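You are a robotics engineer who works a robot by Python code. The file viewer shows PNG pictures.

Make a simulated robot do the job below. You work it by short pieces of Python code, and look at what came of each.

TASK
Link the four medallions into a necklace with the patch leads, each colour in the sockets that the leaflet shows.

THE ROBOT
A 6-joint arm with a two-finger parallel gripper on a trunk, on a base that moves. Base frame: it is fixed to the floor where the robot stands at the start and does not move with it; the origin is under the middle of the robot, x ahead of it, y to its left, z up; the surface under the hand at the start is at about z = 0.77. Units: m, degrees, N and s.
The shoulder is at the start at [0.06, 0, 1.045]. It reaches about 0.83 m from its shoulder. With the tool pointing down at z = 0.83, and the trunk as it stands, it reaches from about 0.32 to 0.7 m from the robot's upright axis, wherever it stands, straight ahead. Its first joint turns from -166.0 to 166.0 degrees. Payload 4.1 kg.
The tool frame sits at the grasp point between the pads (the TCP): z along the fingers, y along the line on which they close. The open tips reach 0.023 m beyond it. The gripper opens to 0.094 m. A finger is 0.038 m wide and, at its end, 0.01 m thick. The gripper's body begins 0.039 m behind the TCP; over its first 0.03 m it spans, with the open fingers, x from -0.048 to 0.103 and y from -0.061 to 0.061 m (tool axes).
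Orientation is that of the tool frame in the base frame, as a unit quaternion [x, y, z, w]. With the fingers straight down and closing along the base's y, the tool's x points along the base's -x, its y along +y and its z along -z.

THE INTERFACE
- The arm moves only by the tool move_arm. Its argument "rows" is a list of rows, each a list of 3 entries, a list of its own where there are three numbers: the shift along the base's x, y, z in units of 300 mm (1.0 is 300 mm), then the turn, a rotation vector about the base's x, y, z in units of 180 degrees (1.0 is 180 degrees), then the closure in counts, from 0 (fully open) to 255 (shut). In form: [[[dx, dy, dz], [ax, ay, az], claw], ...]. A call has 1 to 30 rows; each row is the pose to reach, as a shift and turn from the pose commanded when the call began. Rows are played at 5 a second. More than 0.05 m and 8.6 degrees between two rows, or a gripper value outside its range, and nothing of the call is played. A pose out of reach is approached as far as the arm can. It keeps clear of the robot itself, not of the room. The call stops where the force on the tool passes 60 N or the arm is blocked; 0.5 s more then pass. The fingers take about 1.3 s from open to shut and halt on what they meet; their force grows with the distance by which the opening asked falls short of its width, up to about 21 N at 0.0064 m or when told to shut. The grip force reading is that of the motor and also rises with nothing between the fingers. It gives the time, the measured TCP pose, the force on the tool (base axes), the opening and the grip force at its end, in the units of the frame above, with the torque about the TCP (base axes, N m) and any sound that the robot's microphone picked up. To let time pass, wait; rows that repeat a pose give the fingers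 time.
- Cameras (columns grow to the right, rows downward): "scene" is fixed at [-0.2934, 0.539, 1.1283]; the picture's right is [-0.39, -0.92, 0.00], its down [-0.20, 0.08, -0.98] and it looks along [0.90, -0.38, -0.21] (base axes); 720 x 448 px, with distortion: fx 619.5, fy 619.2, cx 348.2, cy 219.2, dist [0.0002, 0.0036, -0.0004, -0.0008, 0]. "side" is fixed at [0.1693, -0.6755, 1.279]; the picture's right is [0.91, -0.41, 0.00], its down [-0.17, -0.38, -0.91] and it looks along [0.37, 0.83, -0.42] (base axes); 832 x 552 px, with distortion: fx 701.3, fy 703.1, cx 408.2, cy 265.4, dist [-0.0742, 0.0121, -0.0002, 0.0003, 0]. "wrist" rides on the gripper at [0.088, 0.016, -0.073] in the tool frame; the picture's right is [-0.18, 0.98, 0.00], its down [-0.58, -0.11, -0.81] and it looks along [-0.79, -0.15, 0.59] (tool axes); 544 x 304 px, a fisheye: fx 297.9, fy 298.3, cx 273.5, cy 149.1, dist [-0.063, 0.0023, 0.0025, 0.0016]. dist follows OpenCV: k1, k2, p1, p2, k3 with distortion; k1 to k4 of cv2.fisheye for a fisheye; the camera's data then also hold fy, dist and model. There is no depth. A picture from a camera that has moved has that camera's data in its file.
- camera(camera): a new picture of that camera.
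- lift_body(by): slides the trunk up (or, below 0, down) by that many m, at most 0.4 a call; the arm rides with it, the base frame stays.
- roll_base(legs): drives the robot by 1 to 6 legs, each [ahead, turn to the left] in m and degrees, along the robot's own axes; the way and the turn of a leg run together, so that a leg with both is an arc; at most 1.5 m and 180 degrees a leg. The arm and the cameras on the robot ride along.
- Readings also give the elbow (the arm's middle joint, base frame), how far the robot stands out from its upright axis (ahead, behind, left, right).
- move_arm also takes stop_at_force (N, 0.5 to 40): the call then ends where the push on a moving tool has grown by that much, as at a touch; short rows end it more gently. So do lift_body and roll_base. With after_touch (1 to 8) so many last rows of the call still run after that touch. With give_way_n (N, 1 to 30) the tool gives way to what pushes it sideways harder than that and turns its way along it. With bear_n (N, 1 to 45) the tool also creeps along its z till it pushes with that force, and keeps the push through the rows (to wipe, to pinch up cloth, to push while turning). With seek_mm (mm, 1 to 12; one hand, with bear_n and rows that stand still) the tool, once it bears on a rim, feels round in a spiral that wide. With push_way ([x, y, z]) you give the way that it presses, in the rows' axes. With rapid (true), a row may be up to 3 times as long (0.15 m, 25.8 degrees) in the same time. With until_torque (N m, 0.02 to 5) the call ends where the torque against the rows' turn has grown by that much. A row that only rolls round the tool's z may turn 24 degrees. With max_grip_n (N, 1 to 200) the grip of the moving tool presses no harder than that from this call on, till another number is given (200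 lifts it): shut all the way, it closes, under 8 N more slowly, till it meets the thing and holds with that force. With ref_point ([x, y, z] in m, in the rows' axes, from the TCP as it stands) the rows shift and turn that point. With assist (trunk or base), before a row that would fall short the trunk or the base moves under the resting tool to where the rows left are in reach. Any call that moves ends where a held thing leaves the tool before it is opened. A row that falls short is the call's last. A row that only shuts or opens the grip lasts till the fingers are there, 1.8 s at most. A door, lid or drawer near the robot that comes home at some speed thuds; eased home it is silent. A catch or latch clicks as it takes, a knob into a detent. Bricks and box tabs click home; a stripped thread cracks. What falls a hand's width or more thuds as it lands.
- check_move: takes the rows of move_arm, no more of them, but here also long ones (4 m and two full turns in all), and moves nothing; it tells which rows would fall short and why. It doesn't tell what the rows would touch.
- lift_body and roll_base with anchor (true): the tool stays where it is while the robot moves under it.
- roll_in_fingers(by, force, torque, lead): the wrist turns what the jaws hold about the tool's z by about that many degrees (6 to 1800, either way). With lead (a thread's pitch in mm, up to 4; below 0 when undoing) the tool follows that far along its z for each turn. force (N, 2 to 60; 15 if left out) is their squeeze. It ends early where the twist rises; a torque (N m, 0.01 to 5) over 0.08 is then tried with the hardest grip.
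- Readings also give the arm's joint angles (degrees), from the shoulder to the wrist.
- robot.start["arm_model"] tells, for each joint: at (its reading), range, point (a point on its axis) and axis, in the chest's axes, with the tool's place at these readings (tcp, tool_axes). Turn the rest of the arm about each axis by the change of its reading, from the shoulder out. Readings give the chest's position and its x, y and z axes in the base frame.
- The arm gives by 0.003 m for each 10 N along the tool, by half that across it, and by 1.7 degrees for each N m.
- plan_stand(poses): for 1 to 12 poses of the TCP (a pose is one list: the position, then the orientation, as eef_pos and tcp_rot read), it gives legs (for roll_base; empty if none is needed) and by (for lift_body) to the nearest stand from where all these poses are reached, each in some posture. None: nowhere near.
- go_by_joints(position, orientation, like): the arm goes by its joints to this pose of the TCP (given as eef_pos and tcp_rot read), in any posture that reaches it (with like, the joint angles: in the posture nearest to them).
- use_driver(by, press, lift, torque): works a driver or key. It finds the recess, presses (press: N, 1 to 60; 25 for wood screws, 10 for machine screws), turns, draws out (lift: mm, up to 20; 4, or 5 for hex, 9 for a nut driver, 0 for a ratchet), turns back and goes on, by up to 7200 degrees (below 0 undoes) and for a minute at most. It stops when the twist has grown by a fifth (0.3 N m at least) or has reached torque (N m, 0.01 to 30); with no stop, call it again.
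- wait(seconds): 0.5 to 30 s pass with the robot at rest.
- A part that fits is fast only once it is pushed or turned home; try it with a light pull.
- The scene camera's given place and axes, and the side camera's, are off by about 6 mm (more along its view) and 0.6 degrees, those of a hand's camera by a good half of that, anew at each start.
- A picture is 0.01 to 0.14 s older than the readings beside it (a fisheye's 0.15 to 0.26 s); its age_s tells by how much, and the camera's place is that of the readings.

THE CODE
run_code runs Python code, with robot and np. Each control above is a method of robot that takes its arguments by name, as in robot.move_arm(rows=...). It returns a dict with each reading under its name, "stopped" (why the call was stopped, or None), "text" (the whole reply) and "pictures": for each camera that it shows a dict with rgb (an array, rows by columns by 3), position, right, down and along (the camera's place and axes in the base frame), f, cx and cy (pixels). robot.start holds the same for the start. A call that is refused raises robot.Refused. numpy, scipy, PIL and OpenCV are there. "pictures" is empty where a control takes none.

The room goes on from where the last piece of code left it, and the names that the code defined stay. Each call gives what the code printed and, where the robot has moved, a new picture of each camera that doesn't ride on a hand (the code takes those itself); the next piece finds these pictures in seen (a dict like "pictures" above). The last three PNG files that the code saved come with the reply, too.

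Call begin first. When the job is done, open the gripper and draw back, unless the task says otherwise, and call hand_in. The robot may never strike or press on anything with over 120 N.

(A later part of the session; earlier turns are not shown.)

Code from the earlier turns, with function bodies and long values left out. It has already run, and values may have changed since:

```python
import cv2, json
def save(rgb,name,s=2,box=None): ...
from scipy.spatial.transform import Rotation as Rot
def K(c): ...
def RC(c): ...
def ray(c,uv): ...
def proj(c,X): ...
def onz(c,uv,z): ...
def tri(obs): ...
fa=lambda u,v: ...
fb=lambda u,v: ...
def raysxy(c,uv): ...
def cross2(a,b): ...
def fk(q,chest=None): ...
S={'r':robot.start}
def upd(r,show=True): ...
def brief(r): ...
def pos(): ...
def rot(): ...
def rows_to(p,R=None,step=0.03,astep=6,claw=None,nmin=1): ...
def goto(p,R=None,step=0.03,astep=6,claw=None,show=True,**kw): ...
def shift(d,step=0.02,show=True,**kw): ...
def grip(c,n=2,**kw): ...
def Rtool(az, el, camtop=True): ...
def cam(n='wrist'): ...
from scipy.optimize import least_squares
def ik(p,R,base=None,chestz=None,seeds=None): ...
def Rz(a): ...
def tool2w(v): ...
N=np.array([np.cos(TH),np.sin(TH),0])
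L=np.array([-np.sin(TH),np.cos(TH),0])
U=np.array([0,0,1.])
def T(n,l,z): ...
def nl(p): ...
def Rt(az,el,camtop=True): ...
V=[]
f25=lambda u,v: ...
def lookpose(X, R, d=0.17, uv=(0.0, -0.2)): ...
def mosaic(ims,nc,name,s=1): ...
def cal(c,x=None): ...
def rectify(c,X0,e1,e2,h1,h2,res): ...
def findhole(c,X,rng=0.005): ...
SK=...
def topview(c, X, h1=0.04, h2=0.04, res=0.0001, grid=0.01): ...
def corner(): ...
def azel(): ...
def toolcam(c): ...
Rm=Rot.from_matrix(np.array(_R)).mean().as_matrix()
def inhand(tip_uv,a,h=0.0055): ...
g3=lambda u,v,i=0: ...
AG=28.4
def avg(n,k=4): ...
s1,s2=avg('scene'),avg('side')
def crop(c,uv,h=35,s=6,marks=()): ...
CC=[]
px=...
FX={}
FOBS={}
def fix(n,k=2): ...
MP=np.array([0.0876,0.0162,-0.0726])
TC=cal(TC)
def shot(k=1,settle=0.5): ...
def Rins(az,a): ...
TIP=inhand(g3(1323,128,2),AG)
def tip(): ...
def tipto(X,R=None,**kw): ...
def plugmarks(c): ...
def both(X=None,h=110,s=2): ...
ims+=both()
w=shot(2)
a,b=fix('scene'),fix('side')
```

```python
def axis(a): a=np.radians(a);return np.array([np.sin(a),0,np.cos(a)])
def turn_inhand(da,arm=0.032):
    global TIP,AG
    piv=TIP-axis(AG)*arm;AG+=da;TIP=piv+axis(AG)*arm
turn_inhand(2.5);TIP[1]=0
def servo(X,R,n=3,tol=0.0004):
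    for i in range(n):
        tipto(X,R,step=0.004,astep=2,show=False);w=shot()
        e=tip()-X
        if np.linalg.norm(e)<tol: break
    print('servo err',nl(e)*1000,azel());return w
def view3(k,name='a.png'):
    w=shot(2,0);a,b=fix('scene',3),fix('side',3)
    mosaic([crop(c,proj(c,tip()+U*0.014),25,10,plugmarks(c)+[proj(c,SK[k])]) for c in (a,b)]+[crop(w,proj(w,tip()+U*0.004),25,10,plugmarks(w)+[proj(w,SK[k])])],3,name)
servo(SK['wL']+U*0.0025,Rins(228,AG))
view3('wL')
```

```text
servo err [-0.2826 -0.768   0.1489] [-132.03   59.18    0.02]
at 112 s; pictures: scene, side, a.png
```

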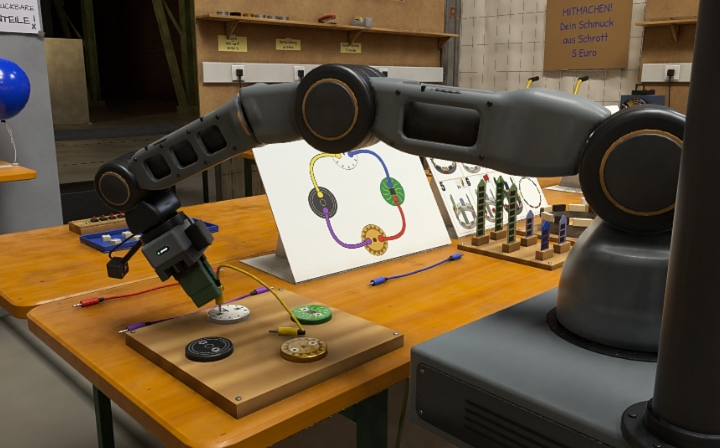

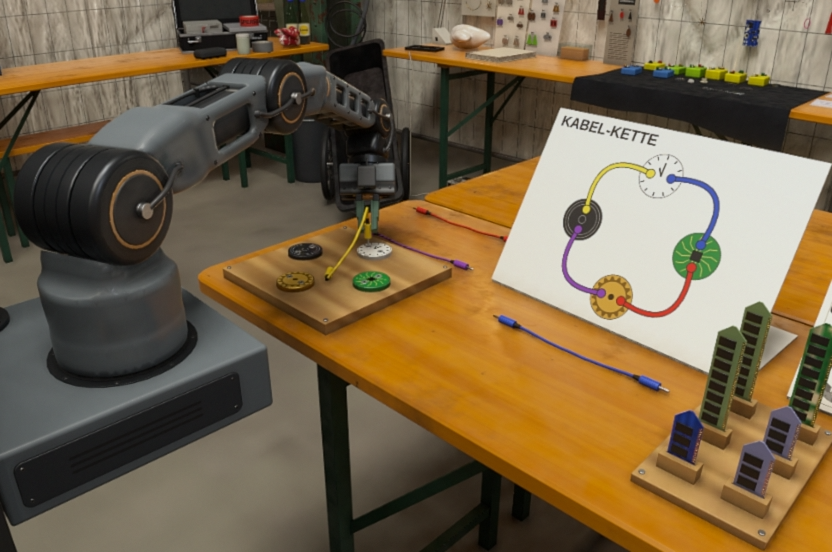

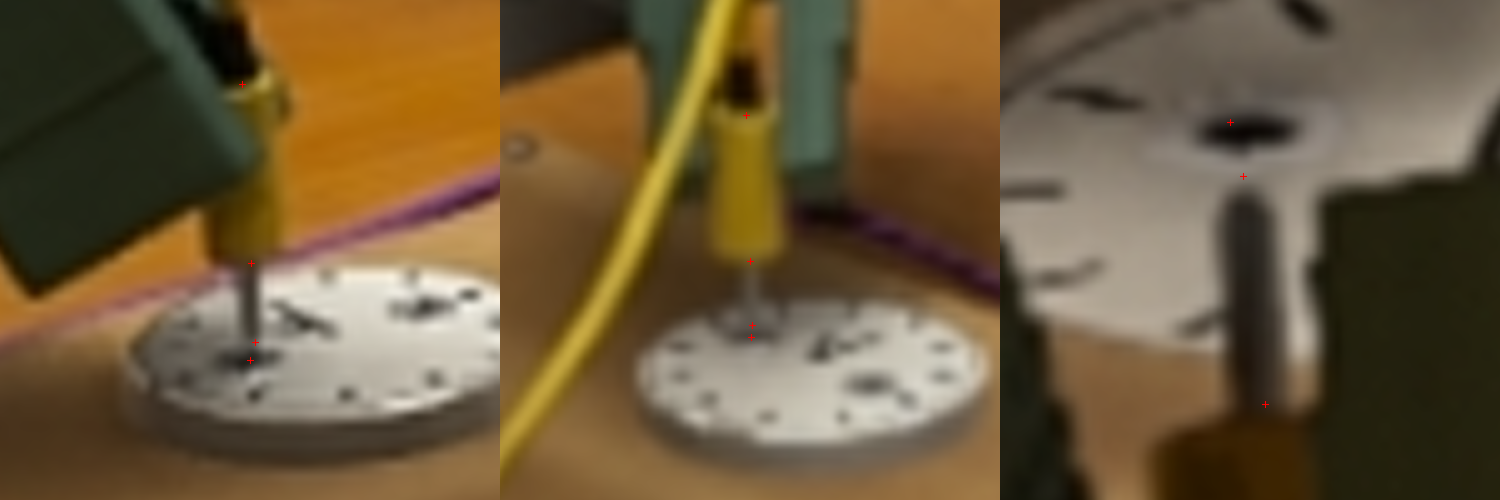

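```python
def meanF(t=0.6):
    r=upd(robot.wait(seconds=t),False)
    import re
    m=re.search(r'mean force: (\[.*?\])',r['text']);return np.array(json.loads(m.group(1)))
def extra(r):
    known=('clock','eef_pos','tcp_rot','wrist_force','torque','width','gripper_force','joint angles','elbow','trunk travel','robot x','stands out','chest','at ','joints allow','mean force')
    return [l for l in r['text'].split('\n') if not l.startswith(known)]
F0=meanF(1.0);print(F0)
for i in range(7):
    r=shift([0,0,-0.0013],step=0.00065,show=False)
    F=meanF()-F0;w=shot(1,0)
    print(i,np.round(nl(tip()-SK['wL'])*1000,1),np.round(nl(F),1),S['r']['width'],extra(r))
    if np.linalg.norm(F)>3: break
view3('wL')
```

```text
[ 0.31 -0.11 -0.08]
0 [-1.1  0.1  2.3] [-0.1  0.1 -0.1] 0.011 []
1 [-0.4  0.2  0.3] [-0.3  0.2  0.1] 0.011 []
2 [-0.1  0.6 -0.8] [ 0.   0.  -0.3] 0.011 []
3 [ 0.8 -0.3 -2.7] [ 0.5 -0.   0.8] 0.011 []
4 [ 1.8  0.5 -4.1] [ 0.1 -0.   1.8] 0.011 []
5 [ 1.4 -0.8 -4.9] [0.5 0.  3.1] 0.011 []
at 120 s; pictures: scene, side, a.png
```

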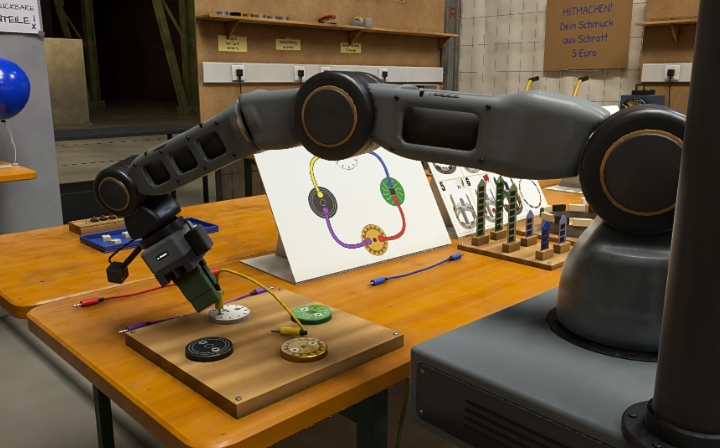

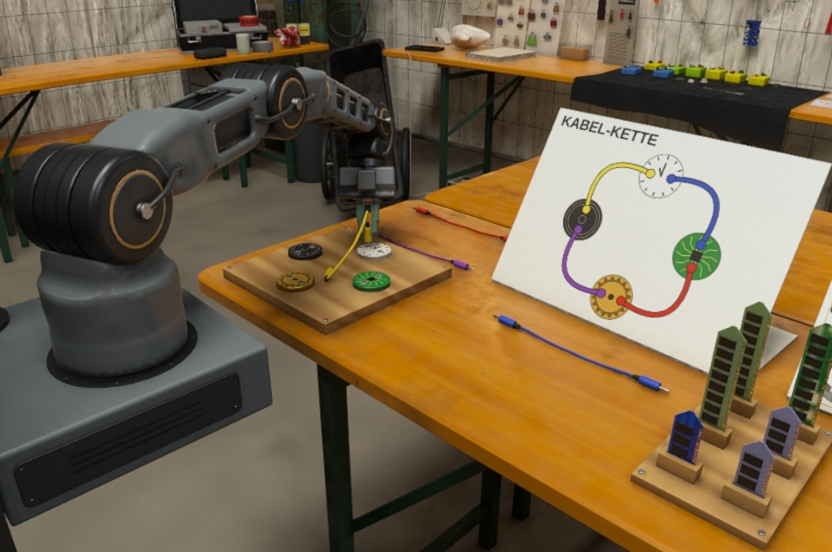

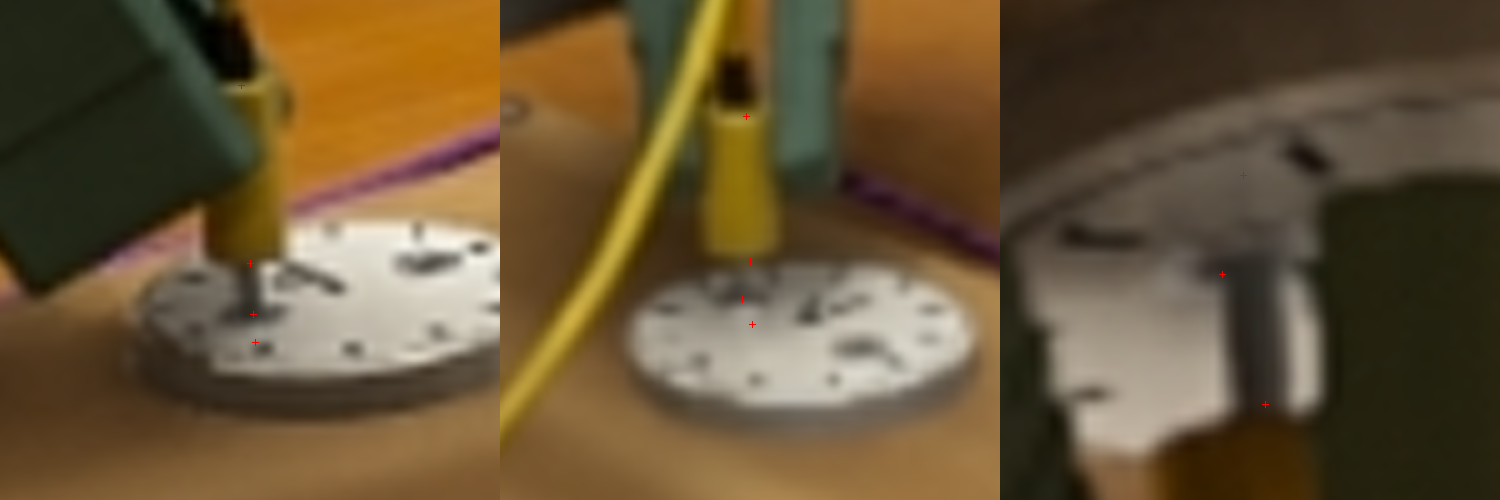

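```python
for i in range(9):
    r=shift([0,0,-0.0013],step=0.00065,show=False)
    F=meanF()-F0;e2=extra(S['r']);w=shot(1,0)
    print(i,np.round(nl(tip()-SK['wL'])*1000,1),np.round(nl(F),1),S['r']['width'],extra(r),e2)
    if np.linalg.norm(F)>13 or extra(r) or e2: break
view3('wL')
```

```text
0 [ 1.8 -0.3 -5.6] [ 0.  -0.5  3.8] 0.011 [] []
1 [-0.2  0.6 -6.7] [-0.2 -0.5  2.8] 0.011 [] []
2 [-0.5  1.1 -7.5] [-0.1 -0.3  4.1] 0.011 [] []
3 [ 0.1  0.1 -7. ] [ 0.1 -0.   5.9] 0.011 [] []
4 [ 0.3  0.3 -8.3] [1.4 1.1 6. ] 0.011 [] []
5 [ 1.3  1.3 -9.5] [-0.3 -0.4  8.2] 0.011 [] []
6 [-0.  -0.6 -9.6] [-1.4  0.6 10.3] 0.011 [] []
7 [  1.1   1.  -10.3] [-0.8 -0.1 12.2] 0.011 [] []
8 [  1.   -0.4 -14.5] [1.2 0.9 8.9] 0.011 ['heard: snap'] []
at 131 s; pictures: scene, side, a.png
```

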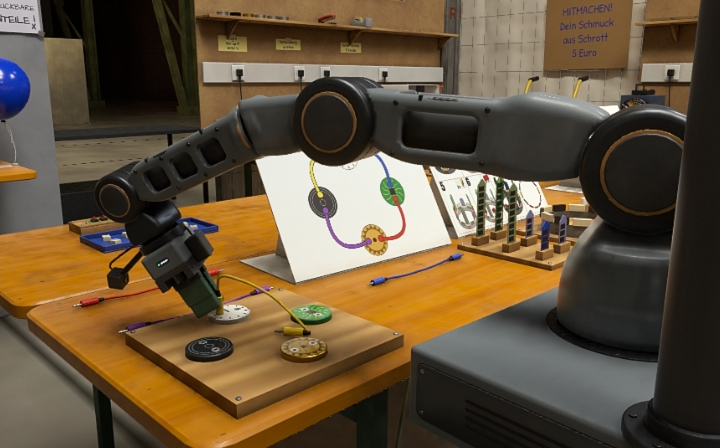

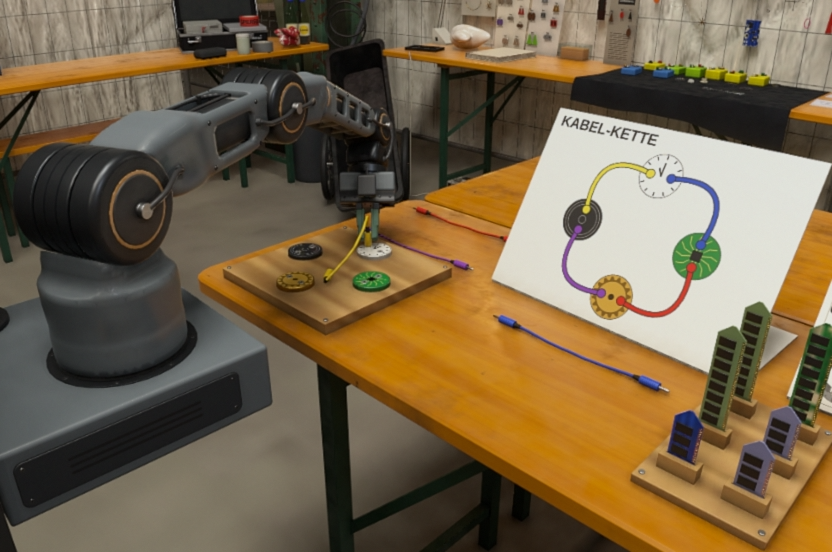

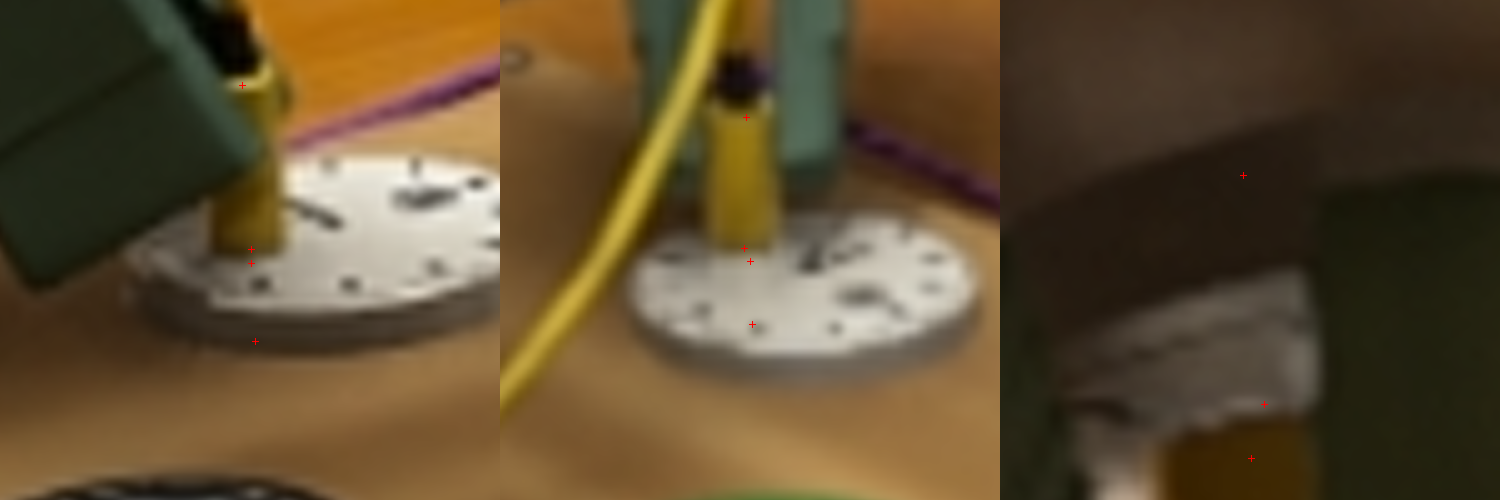

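```python
def release(pull=True):
    for i in range(8):
        shift([0,0,0.001],step=0.001,show=False);F=meanF()-F0
        print(np.round(nl(F),1),extra(S['r']),end=' ')
        if F[2]<(-1.2 if pull else 1): break
    grip(185,2)
    R=rot()
    shift(-R[:,2]*0.03,step=0.01,show=False)
    shift(-R[:,2]*0.03+U*0.05,step=0.02)
release()
a,b=fix('scene'),fix('side')
mosaic([crop(c,proj(c,T(0.59,0.15,0.82)),90,4) for c in (a,b)],2,'a.png')
```

```text
[ 0.1 -0.2  7.2] [] [-1.6  0.7  4.9] [] [1.5 1.7 2.5] [] [1.9 2.  0.7] [] [ 0.1  0.1 -1.1] [] [-0.1  0.6 -0.5] [] [-0.2  0.4 -0.5] [] [-0.2 -0.  -0.6] [] t 139.9 pos [0.5709, 0.4079, 0.8281] F [-0.2, -0.3, 0.1] T [-0.01, 0.01, -0.04] w 0.0258 gf 0.1 q [-24.8, 76.1, 0.0, 38.2, -11.8, 94.3, 158.6] stop None
   > mean force: [0.12, 0.0, -0.19]
   > joints allow a turn about the tool's z of: [10.0, -330.0]
t 141.9 pos [0.5781, 0.4294, 0.891] F [0.1, -0.1, 0.4] T [-0.02, -0.01, 0.03] w 0.0258 gf 0.1 q [-25.8, 82.4, 0.0, 13.1, -12.3, 112.8, 155.5] stop None
   > out of reach, approached as far as the arm can: row 3 (row 3: the arm is stretched; short by 0.02 m and 0.0 degrees)
   > joints allow a turn about the tool's z of: [10.0, -320.0]
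at 142 s; pictures: scene, side, a.png
```

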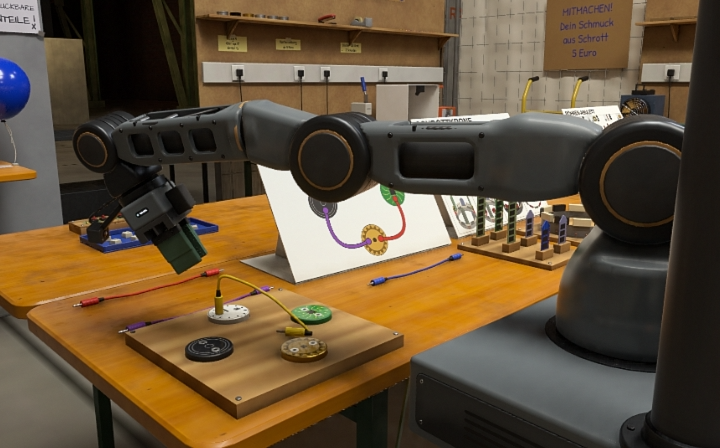

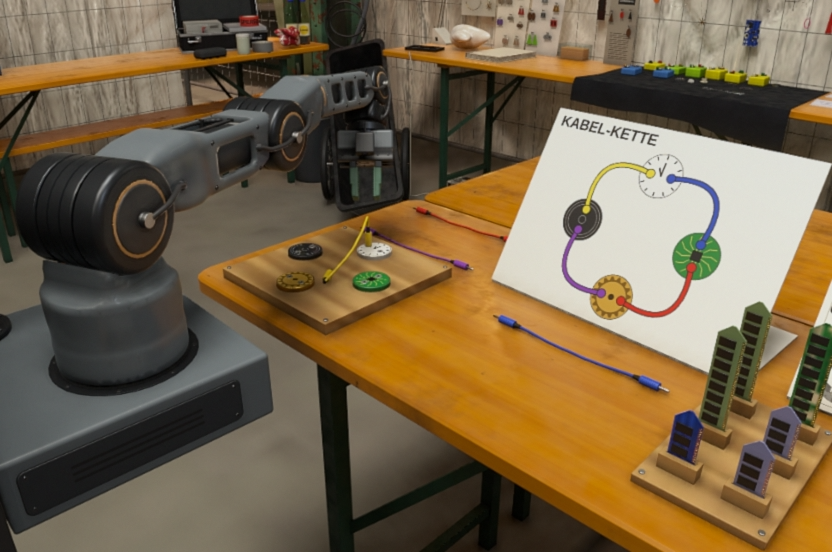

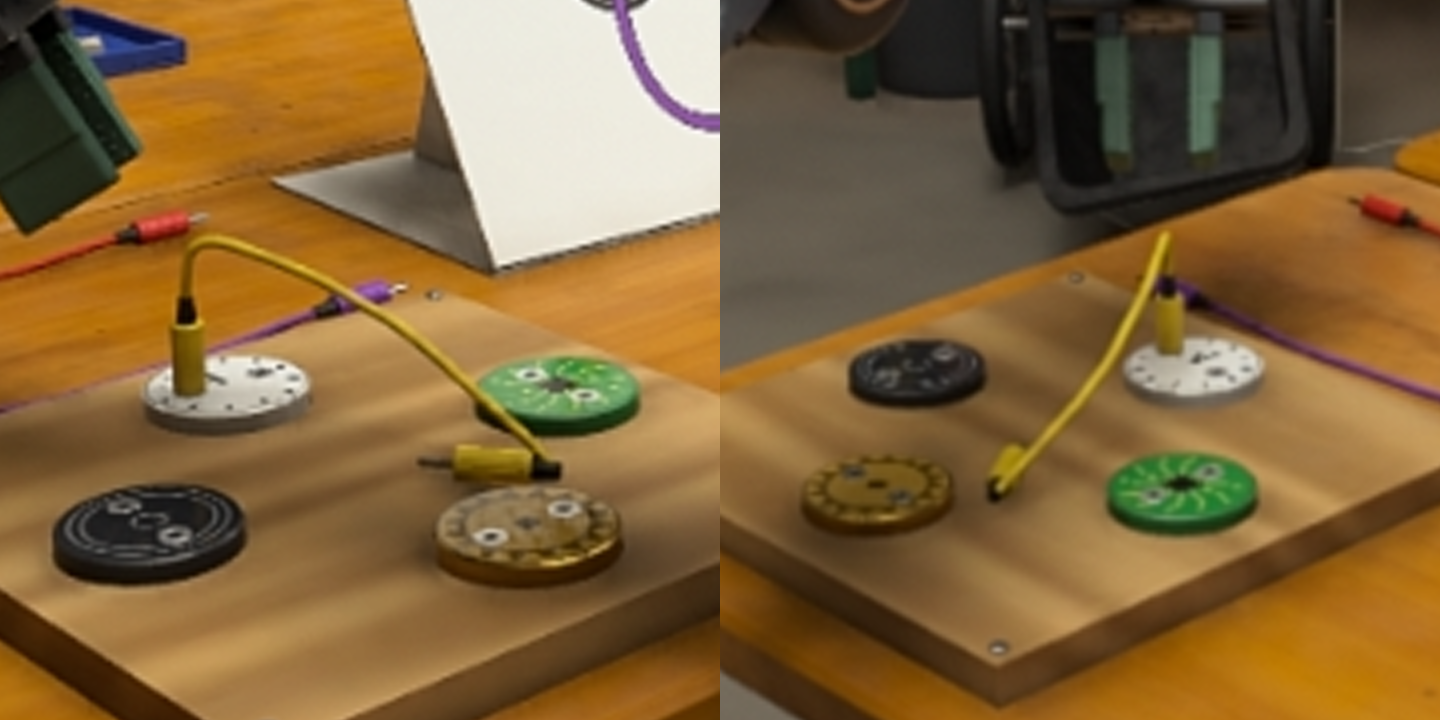

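```python
print(S['r']['chest position'])
goto(T(0.62,0.17,0.96),Rins(240,15),claw=0)
goto(T(0.60,0.15,0.95),Rt(-80,100,False))
w1=shot(2)
R=Rt(-70,110,False)
goto(lookpose(T(0.59,0.15,0.79),R,0.25,(0,-0.15)),R);w2=shot(2)
save(w2['rgb'],'a.png',2.5)
mosaic([topview(w2,T(0.60,0.15,0.7948),0.08,0.10,0.0002,0.02)],1,'b.png')
```

```text
[0.0923, 0.0322, 1.0353]
t 143.4 pos [0.525, 0.3671, 0.9594] F [0.9, 0.5, -0.5] T [0.0, 0.0, -0.01] w 0.0939 gf 0.1 q [-24.0, 36.9, 0.0, 82.7, -9.3, 72.8, 147.0] stop None
   > joints allow a turn about the tool's z of: [20.0, -320.0]
t 145.5 pos [0.5155, 0.3413, 0.9516] F [0.4, -0.1, -0.3] T [0.0, -0.02, 0.0] w 0.0939 gf 0.0 q [-15.5, 26.9, 0.0, 100.3, 12.4, 52.6, 88.0] stop None
   > joints allow a turn about the tool's z of: [80.0, -260.0]
t 147.0 pos [0.4905, 0.3847, 0.9178] F [-0.5, 0.0, -0.5] T [0.0, 0.04, 0.0] w 0.0939 gf 0.0 q [-17.8, 32.9, 0.0, 98.9, 25.9, 52.0, 70.2] stop None
   > joints allow a turn about the tool's z of: [100.0, -240.0]
at 147 s; pictures: scene, side, a.png, b.png
```

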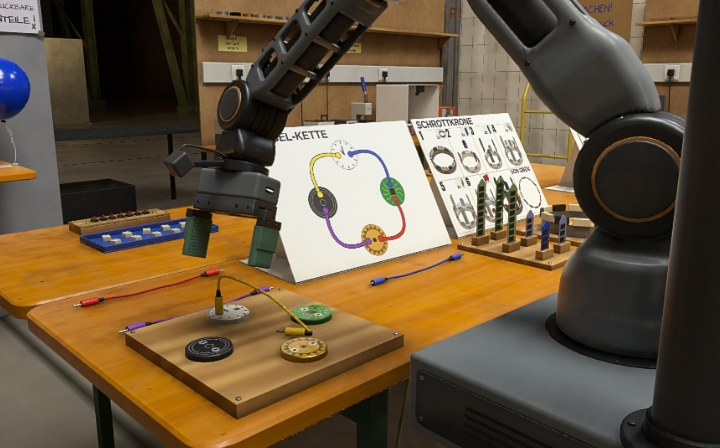

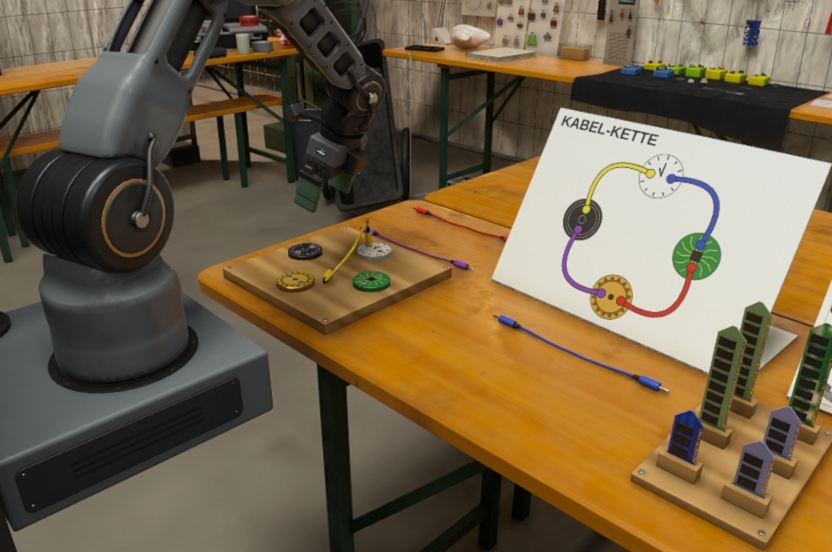

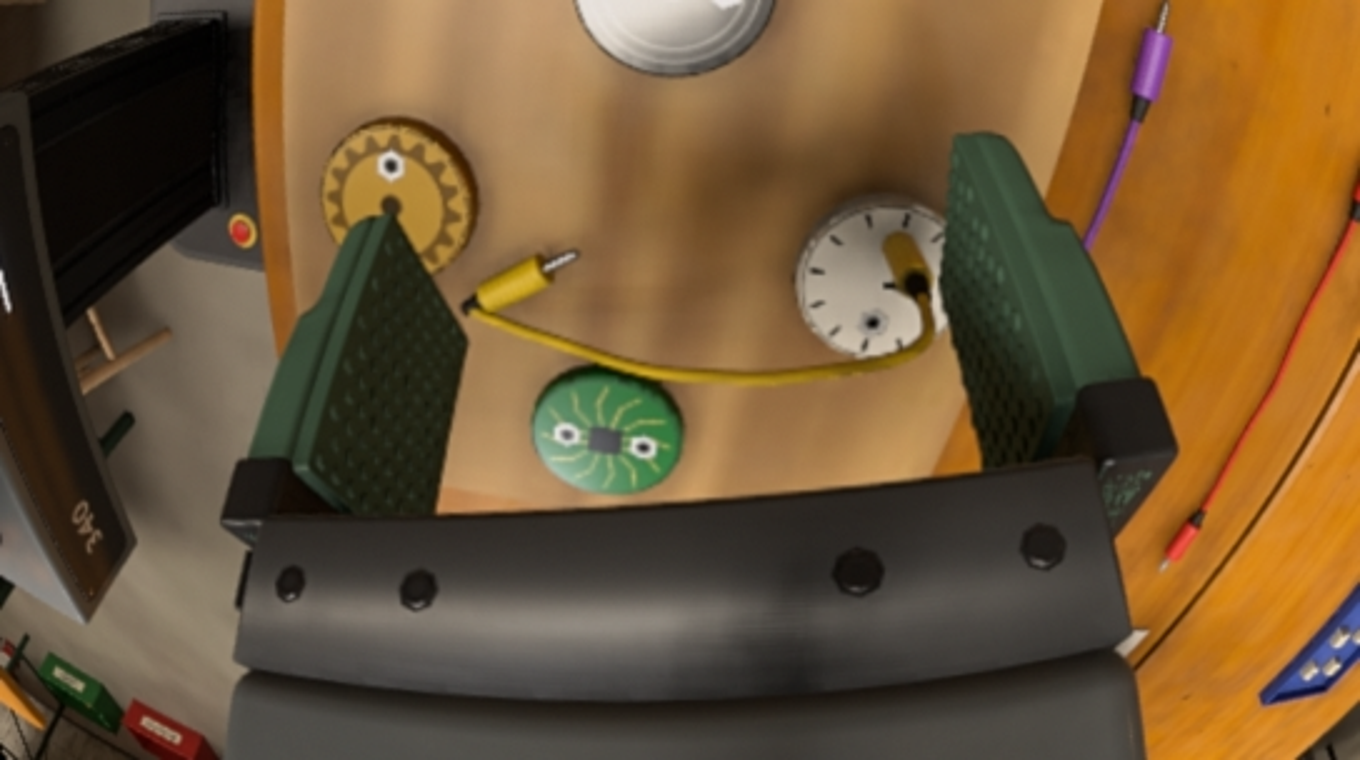

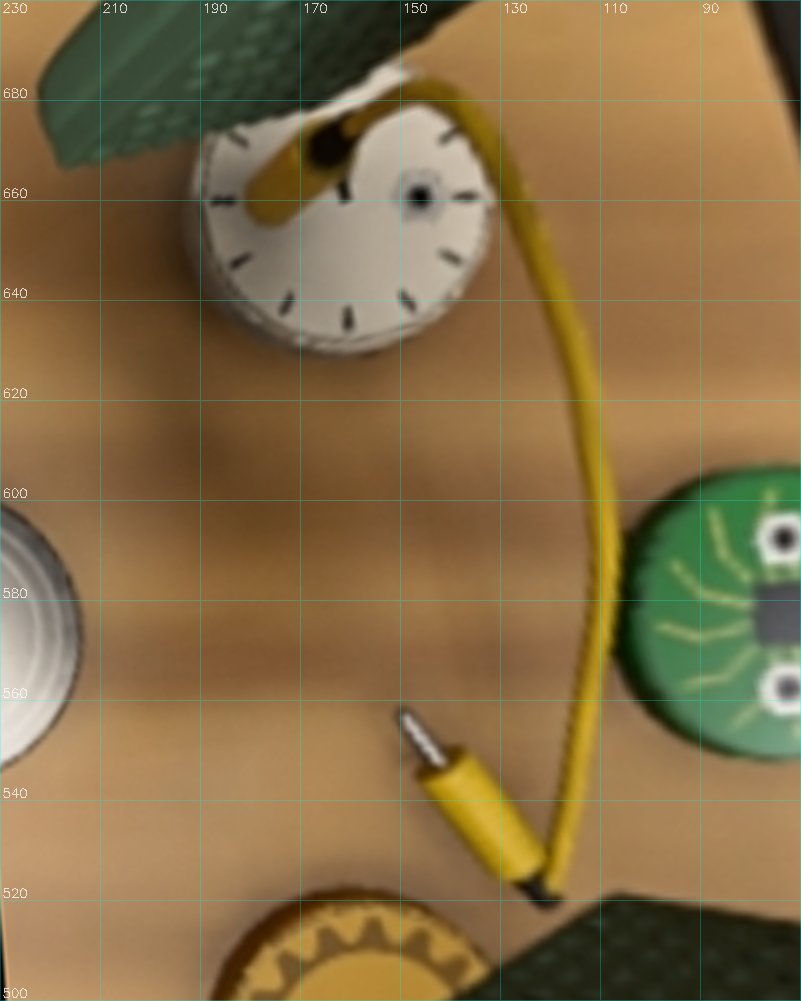

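```python
goto(T(0.55,0.14,0.93),Rt(-10,90,False),show=False)
goto(T(0.545,0.14,0.865),Rt(38,90,False));w3=shot(2)
a,b=fix('scene'),fix('side')
save(w3['rgb'],'a.png',2.5)
mosaic([topview(c,T(0.54,0.14,0.7915),0.04,0.04) for c in (w2,w3)],2,'b.png')
def colmask(rgb,col):
    h=cv2.cvtColor(rgb,cv2.COLOR_RGB2HSV).astype(int);H,Sa,Va=h[...,0],h[...,1],h[...,2]
    if col=='y': return (H>=22)&(H<=32)&(Sa>150)
# cable by hand-picked points of the wrist picture, depth from the scene picture
c0=proj(a,T(0.59,0.15,0.82))
cs=[c0+(np.array(p)-360)/4 for p in [(550,462),(500,410),(460,372),(400,322),(300,265),(215,240),(190,260),(186,298)]]
from scipy.interpolate import interp1d
cs=np.array(cs);cs=interp1d(np.arange(len(cs)),cs,axis=0)(np.linspace(0,len(cs)-1,200))
for p in [(480,315),(520,331),(560,345),(620,366),(700,377),(800,372),(880,362),(925,340)]:
    d=ray(w2,f25(*p));X=w2['position']+np.linspace(0.15,0.29,400)[:,None]*d
    e=np.linalg.norm(proj(a,X)[:,None]-cs[None],axis=2).min(1);print(nl(X[e.argmin()]),e.min())
```

```text
t 152.2 pos [0.4669, 0.3155, 0.8652] F [-0.8, -0.4, 0.2] T [-0.02, 0.0, 0.02] w 0.0939 gf 0.1 q [-20.5, 29.7, 0.0, 114.0, 0.0, 36.4, -17.8] stop None
   > joints allow a turn about the tool's z of: [190.0, -150.0]
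[0.5254 0.1183 0.7939] 0.38279937331733227
[0.5422 0.1197 0.8014] 0.023368550239135474
[0.5584 0.1247 0.8128] 0.011385054966198311
[0.5792 0.1263 0.8205] 0.0802731204312301
[0.6034 0.1367 0.8334] 0.20408270048919083
[0.6282 0.1537 0.8469] 0.18000756967818002
[0.6473 0.1643 0.8512] 0.14829375197477548
[0.6593 0.171  0.846 ] 0.1239858076995368
at 153 s; pictures: scene, side, a.png, b.png
```

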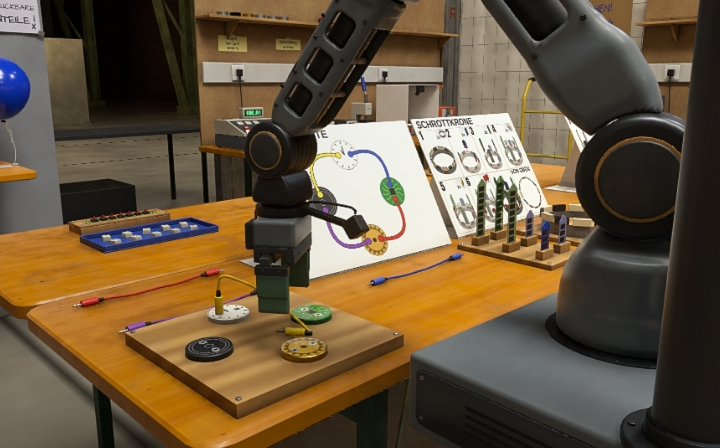

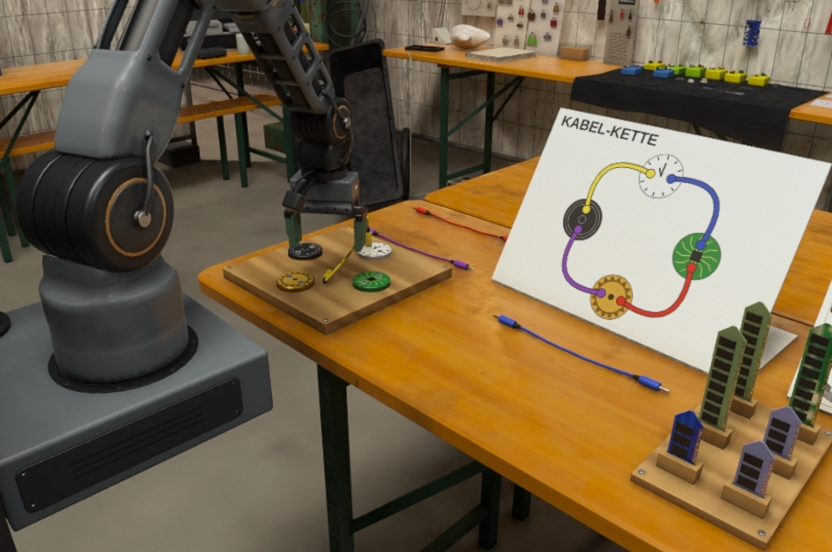

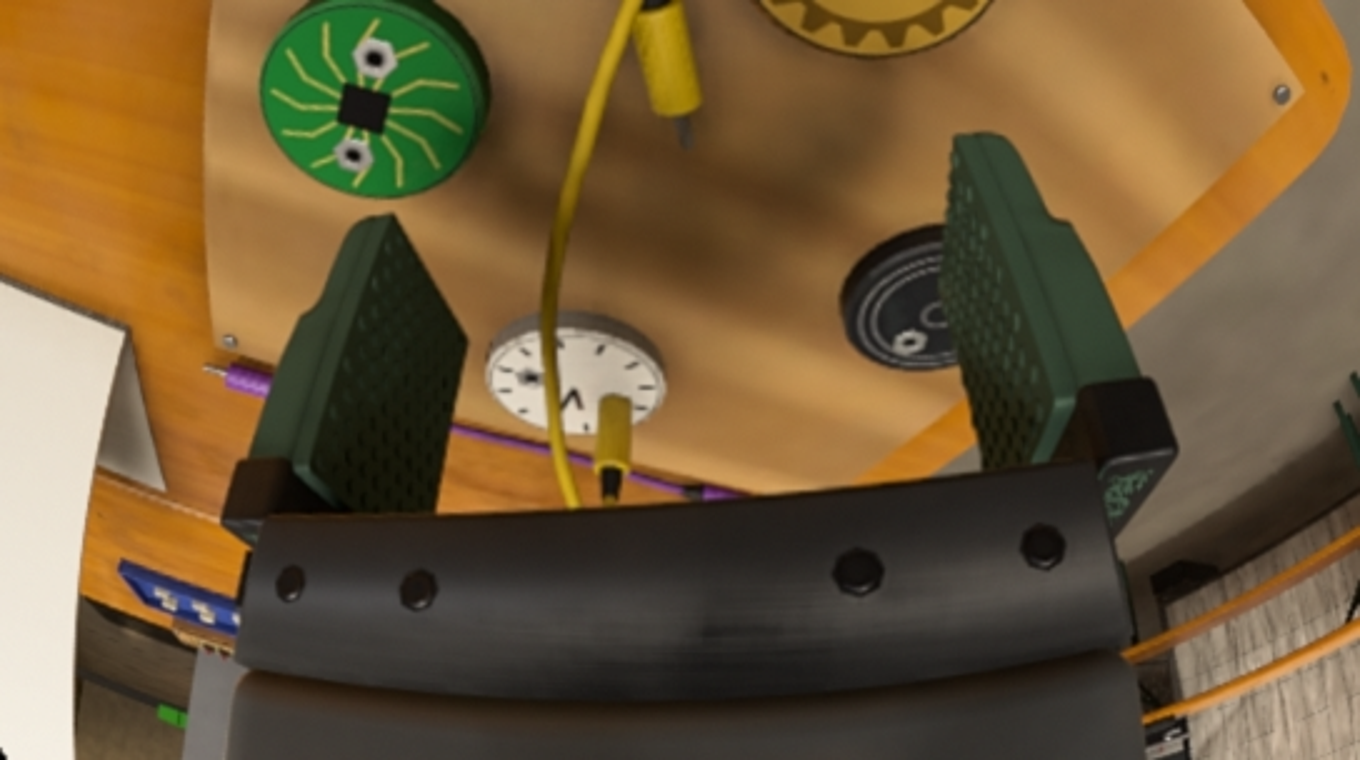

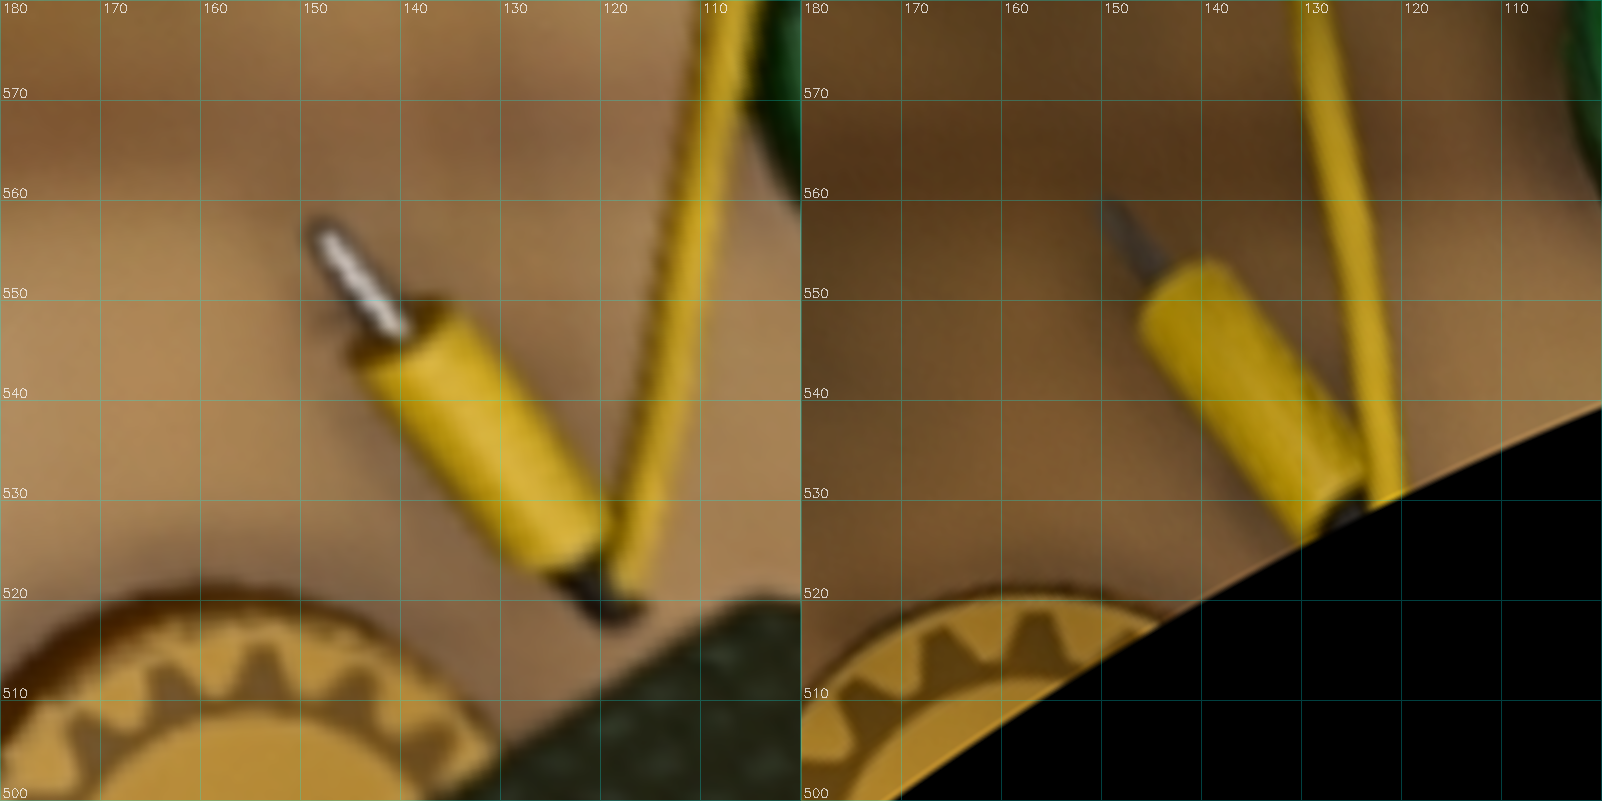

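```python
def D(az): return N*np.cos(np.radians(az))+L*np.sin(np.radians(az))
FR=T(0.5485,0.1418,0.7935)
R=Rt(37,90,False)
tgt=FR+D(37)*0.0225
goto(tgt+U*0.065,R,claw=212,show=False);grip(212)
goto(tgt+U*0.033,R,step=0.008);w=shot(2)
print(nl(pos()-tgt))
save(w['rgb'],'a.png',4,(150,0,400,210))
mosaic([topview(w,T(0.55,0.14,0.7935),0.04,0.04)],1,'b.png')
a,b=fix('scene'),fix('side')
mosaic([crop(c,proj(c,FR+U*0.01),50,6) for c in (a,b)],2,'c.png')
```

```text
t 154.3 pos [0.4796, 0.3358, 0.8587] F [-0.3, 0.8, -0.4] T [0.01, 0.01, -0.01] w 0.0159 gf 0.0 q [-21.5, 33.1, 0.0, 109.1, 0.2, 37.7, -16.2] stop None
   > mean force: [-0.21, 0.26, 0.08]
   > joints allow a turn about the tool's z of: [190.0, -150.0]
t 155.8 pos [0.4819, 0.3362, 0.8278] F [-0.1, 0.1, 0.2] T [0.02, -0.01, 0.0] w 0.0159 gf 0.2 q [-21.2, 37.6, 0.0, 108.5, 0.2, 33.8, -16.5] stop None
   > joints allow a turn about the tool's z of: [190.0, -150.0]
[-0.0001 -0.0001  0.0337]
at 156 s; pictures: scene, side, a.png, b.png, c.png
```

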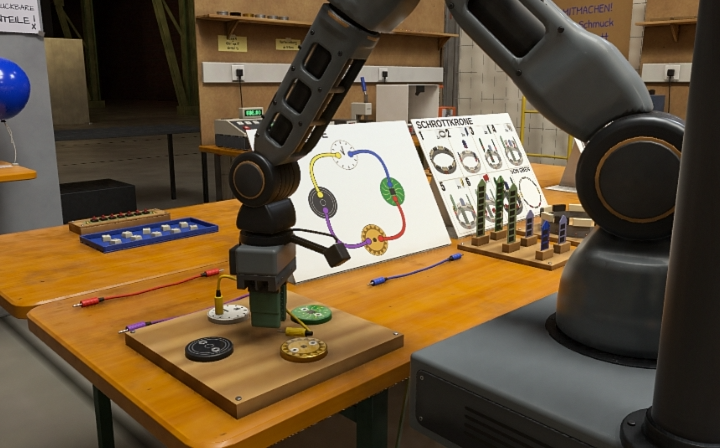

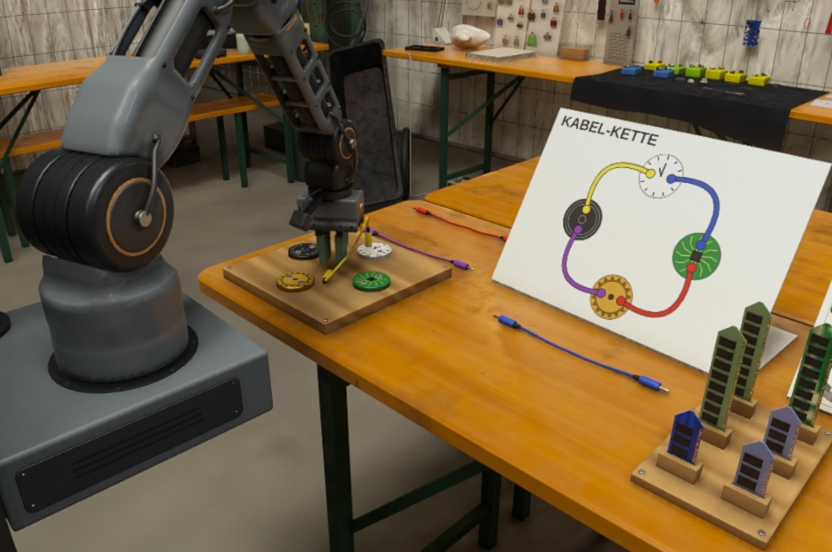

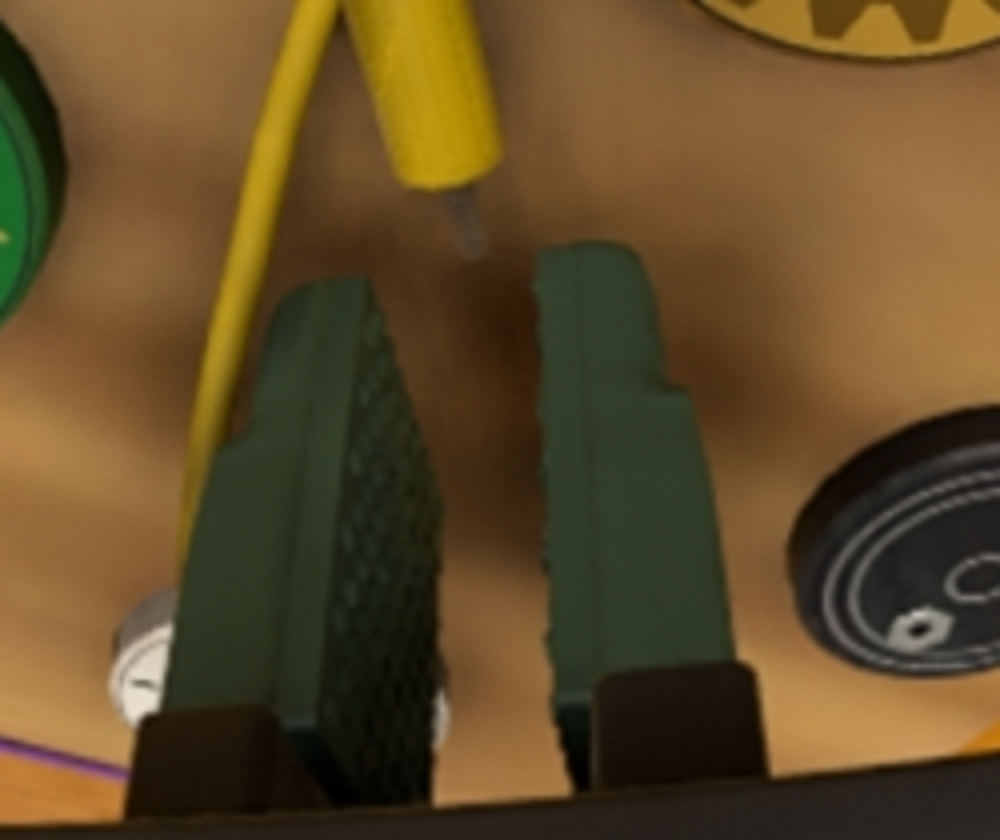

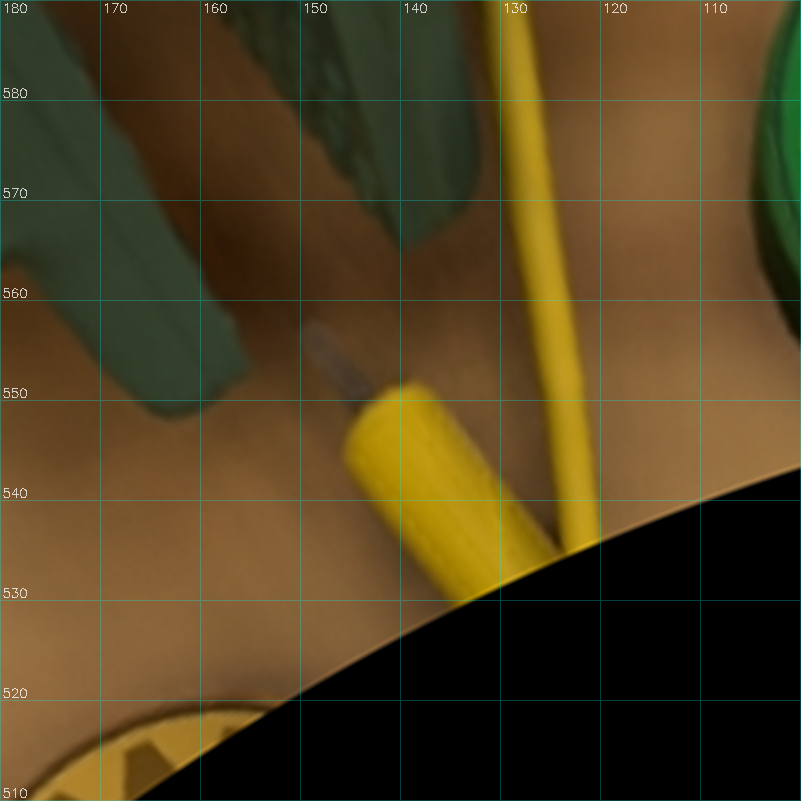

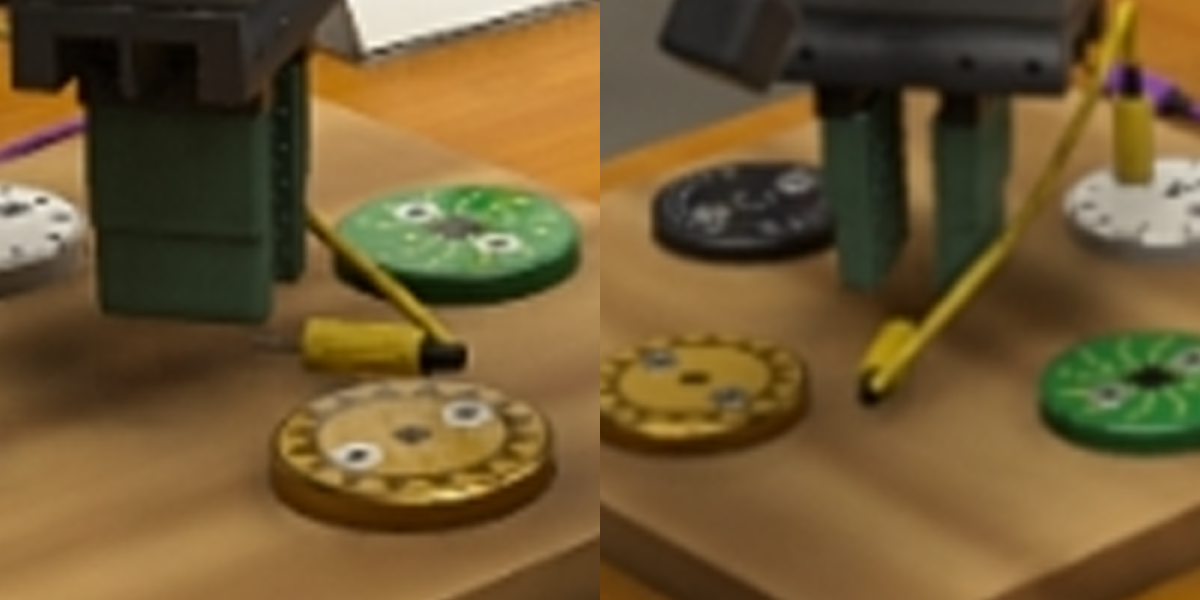

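```python
shift([0,0,-0.010],step=0.004,show=False)
r=shift([0,0,-0.012],step=0.0007,stop_at_force=2.5)
w=shot();print('board z',pos()[2]-0.023)
shift([0,0,0.001],show=False)
shift(-D(37)*0.013,step=0.002,stop_at_force=3)
c0=shot()
grip(255,3)
c1=shot()
mosaic([c['rgb'][0:200,190:370] for c in (w,c0,c1)],3,'a.png',3)
```

```text
t 160.3 pos [0.4817, 0.3361, 0.8106] F [-0.1, 0.0, 1.4] T [-0.01, 0.01, 0.03] w 0.0159 gf 0.0 q [-21.3, 40.0, 0.0, 108.0, 0.2, 31.9, -16.4] stop stopped in row 13: the force on the tool changed by as much as was asked; the commanded pose now lies on the row's line, as far along as the tool got
   > joints allow a turn about the tool's z of: [190.0, -150.0]
   > stopped in row 13: the force on the tool changed by as much as was asked; the commanded pose now lies on the row's line, as far along as the tool got
board z 0.7883
t 163.2 pos [0.4759, 0.3253, 0.8131] F [0.1, -0.4, -0.4] T [-0.03, 0.02, -0.01] w 0.0159 gf 0.0 q [-20.7, 38.4, 0.0, 110.9, 0.2, 30.6, -17.0] stop None
   > joints allow a turn about the tool's z of: [190.0, -150.0]
t 165.1 pos [0.476, 0.3255, 0.813] F [-0.9, 0.1, -1.0] T [0.01, -0.01, 0.01] w 0.0023 gf 20.7 q [-20.7, 38.4, 0.0, 110.8, 0.2, 30.6, -17.0] stop None
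   > mean force: [0.27, 0.01, 0.14]
   > joints allow a turn about the tool's z of: [190.0, -150.0]
at 166 s; pictures: scene, side, a.png
```

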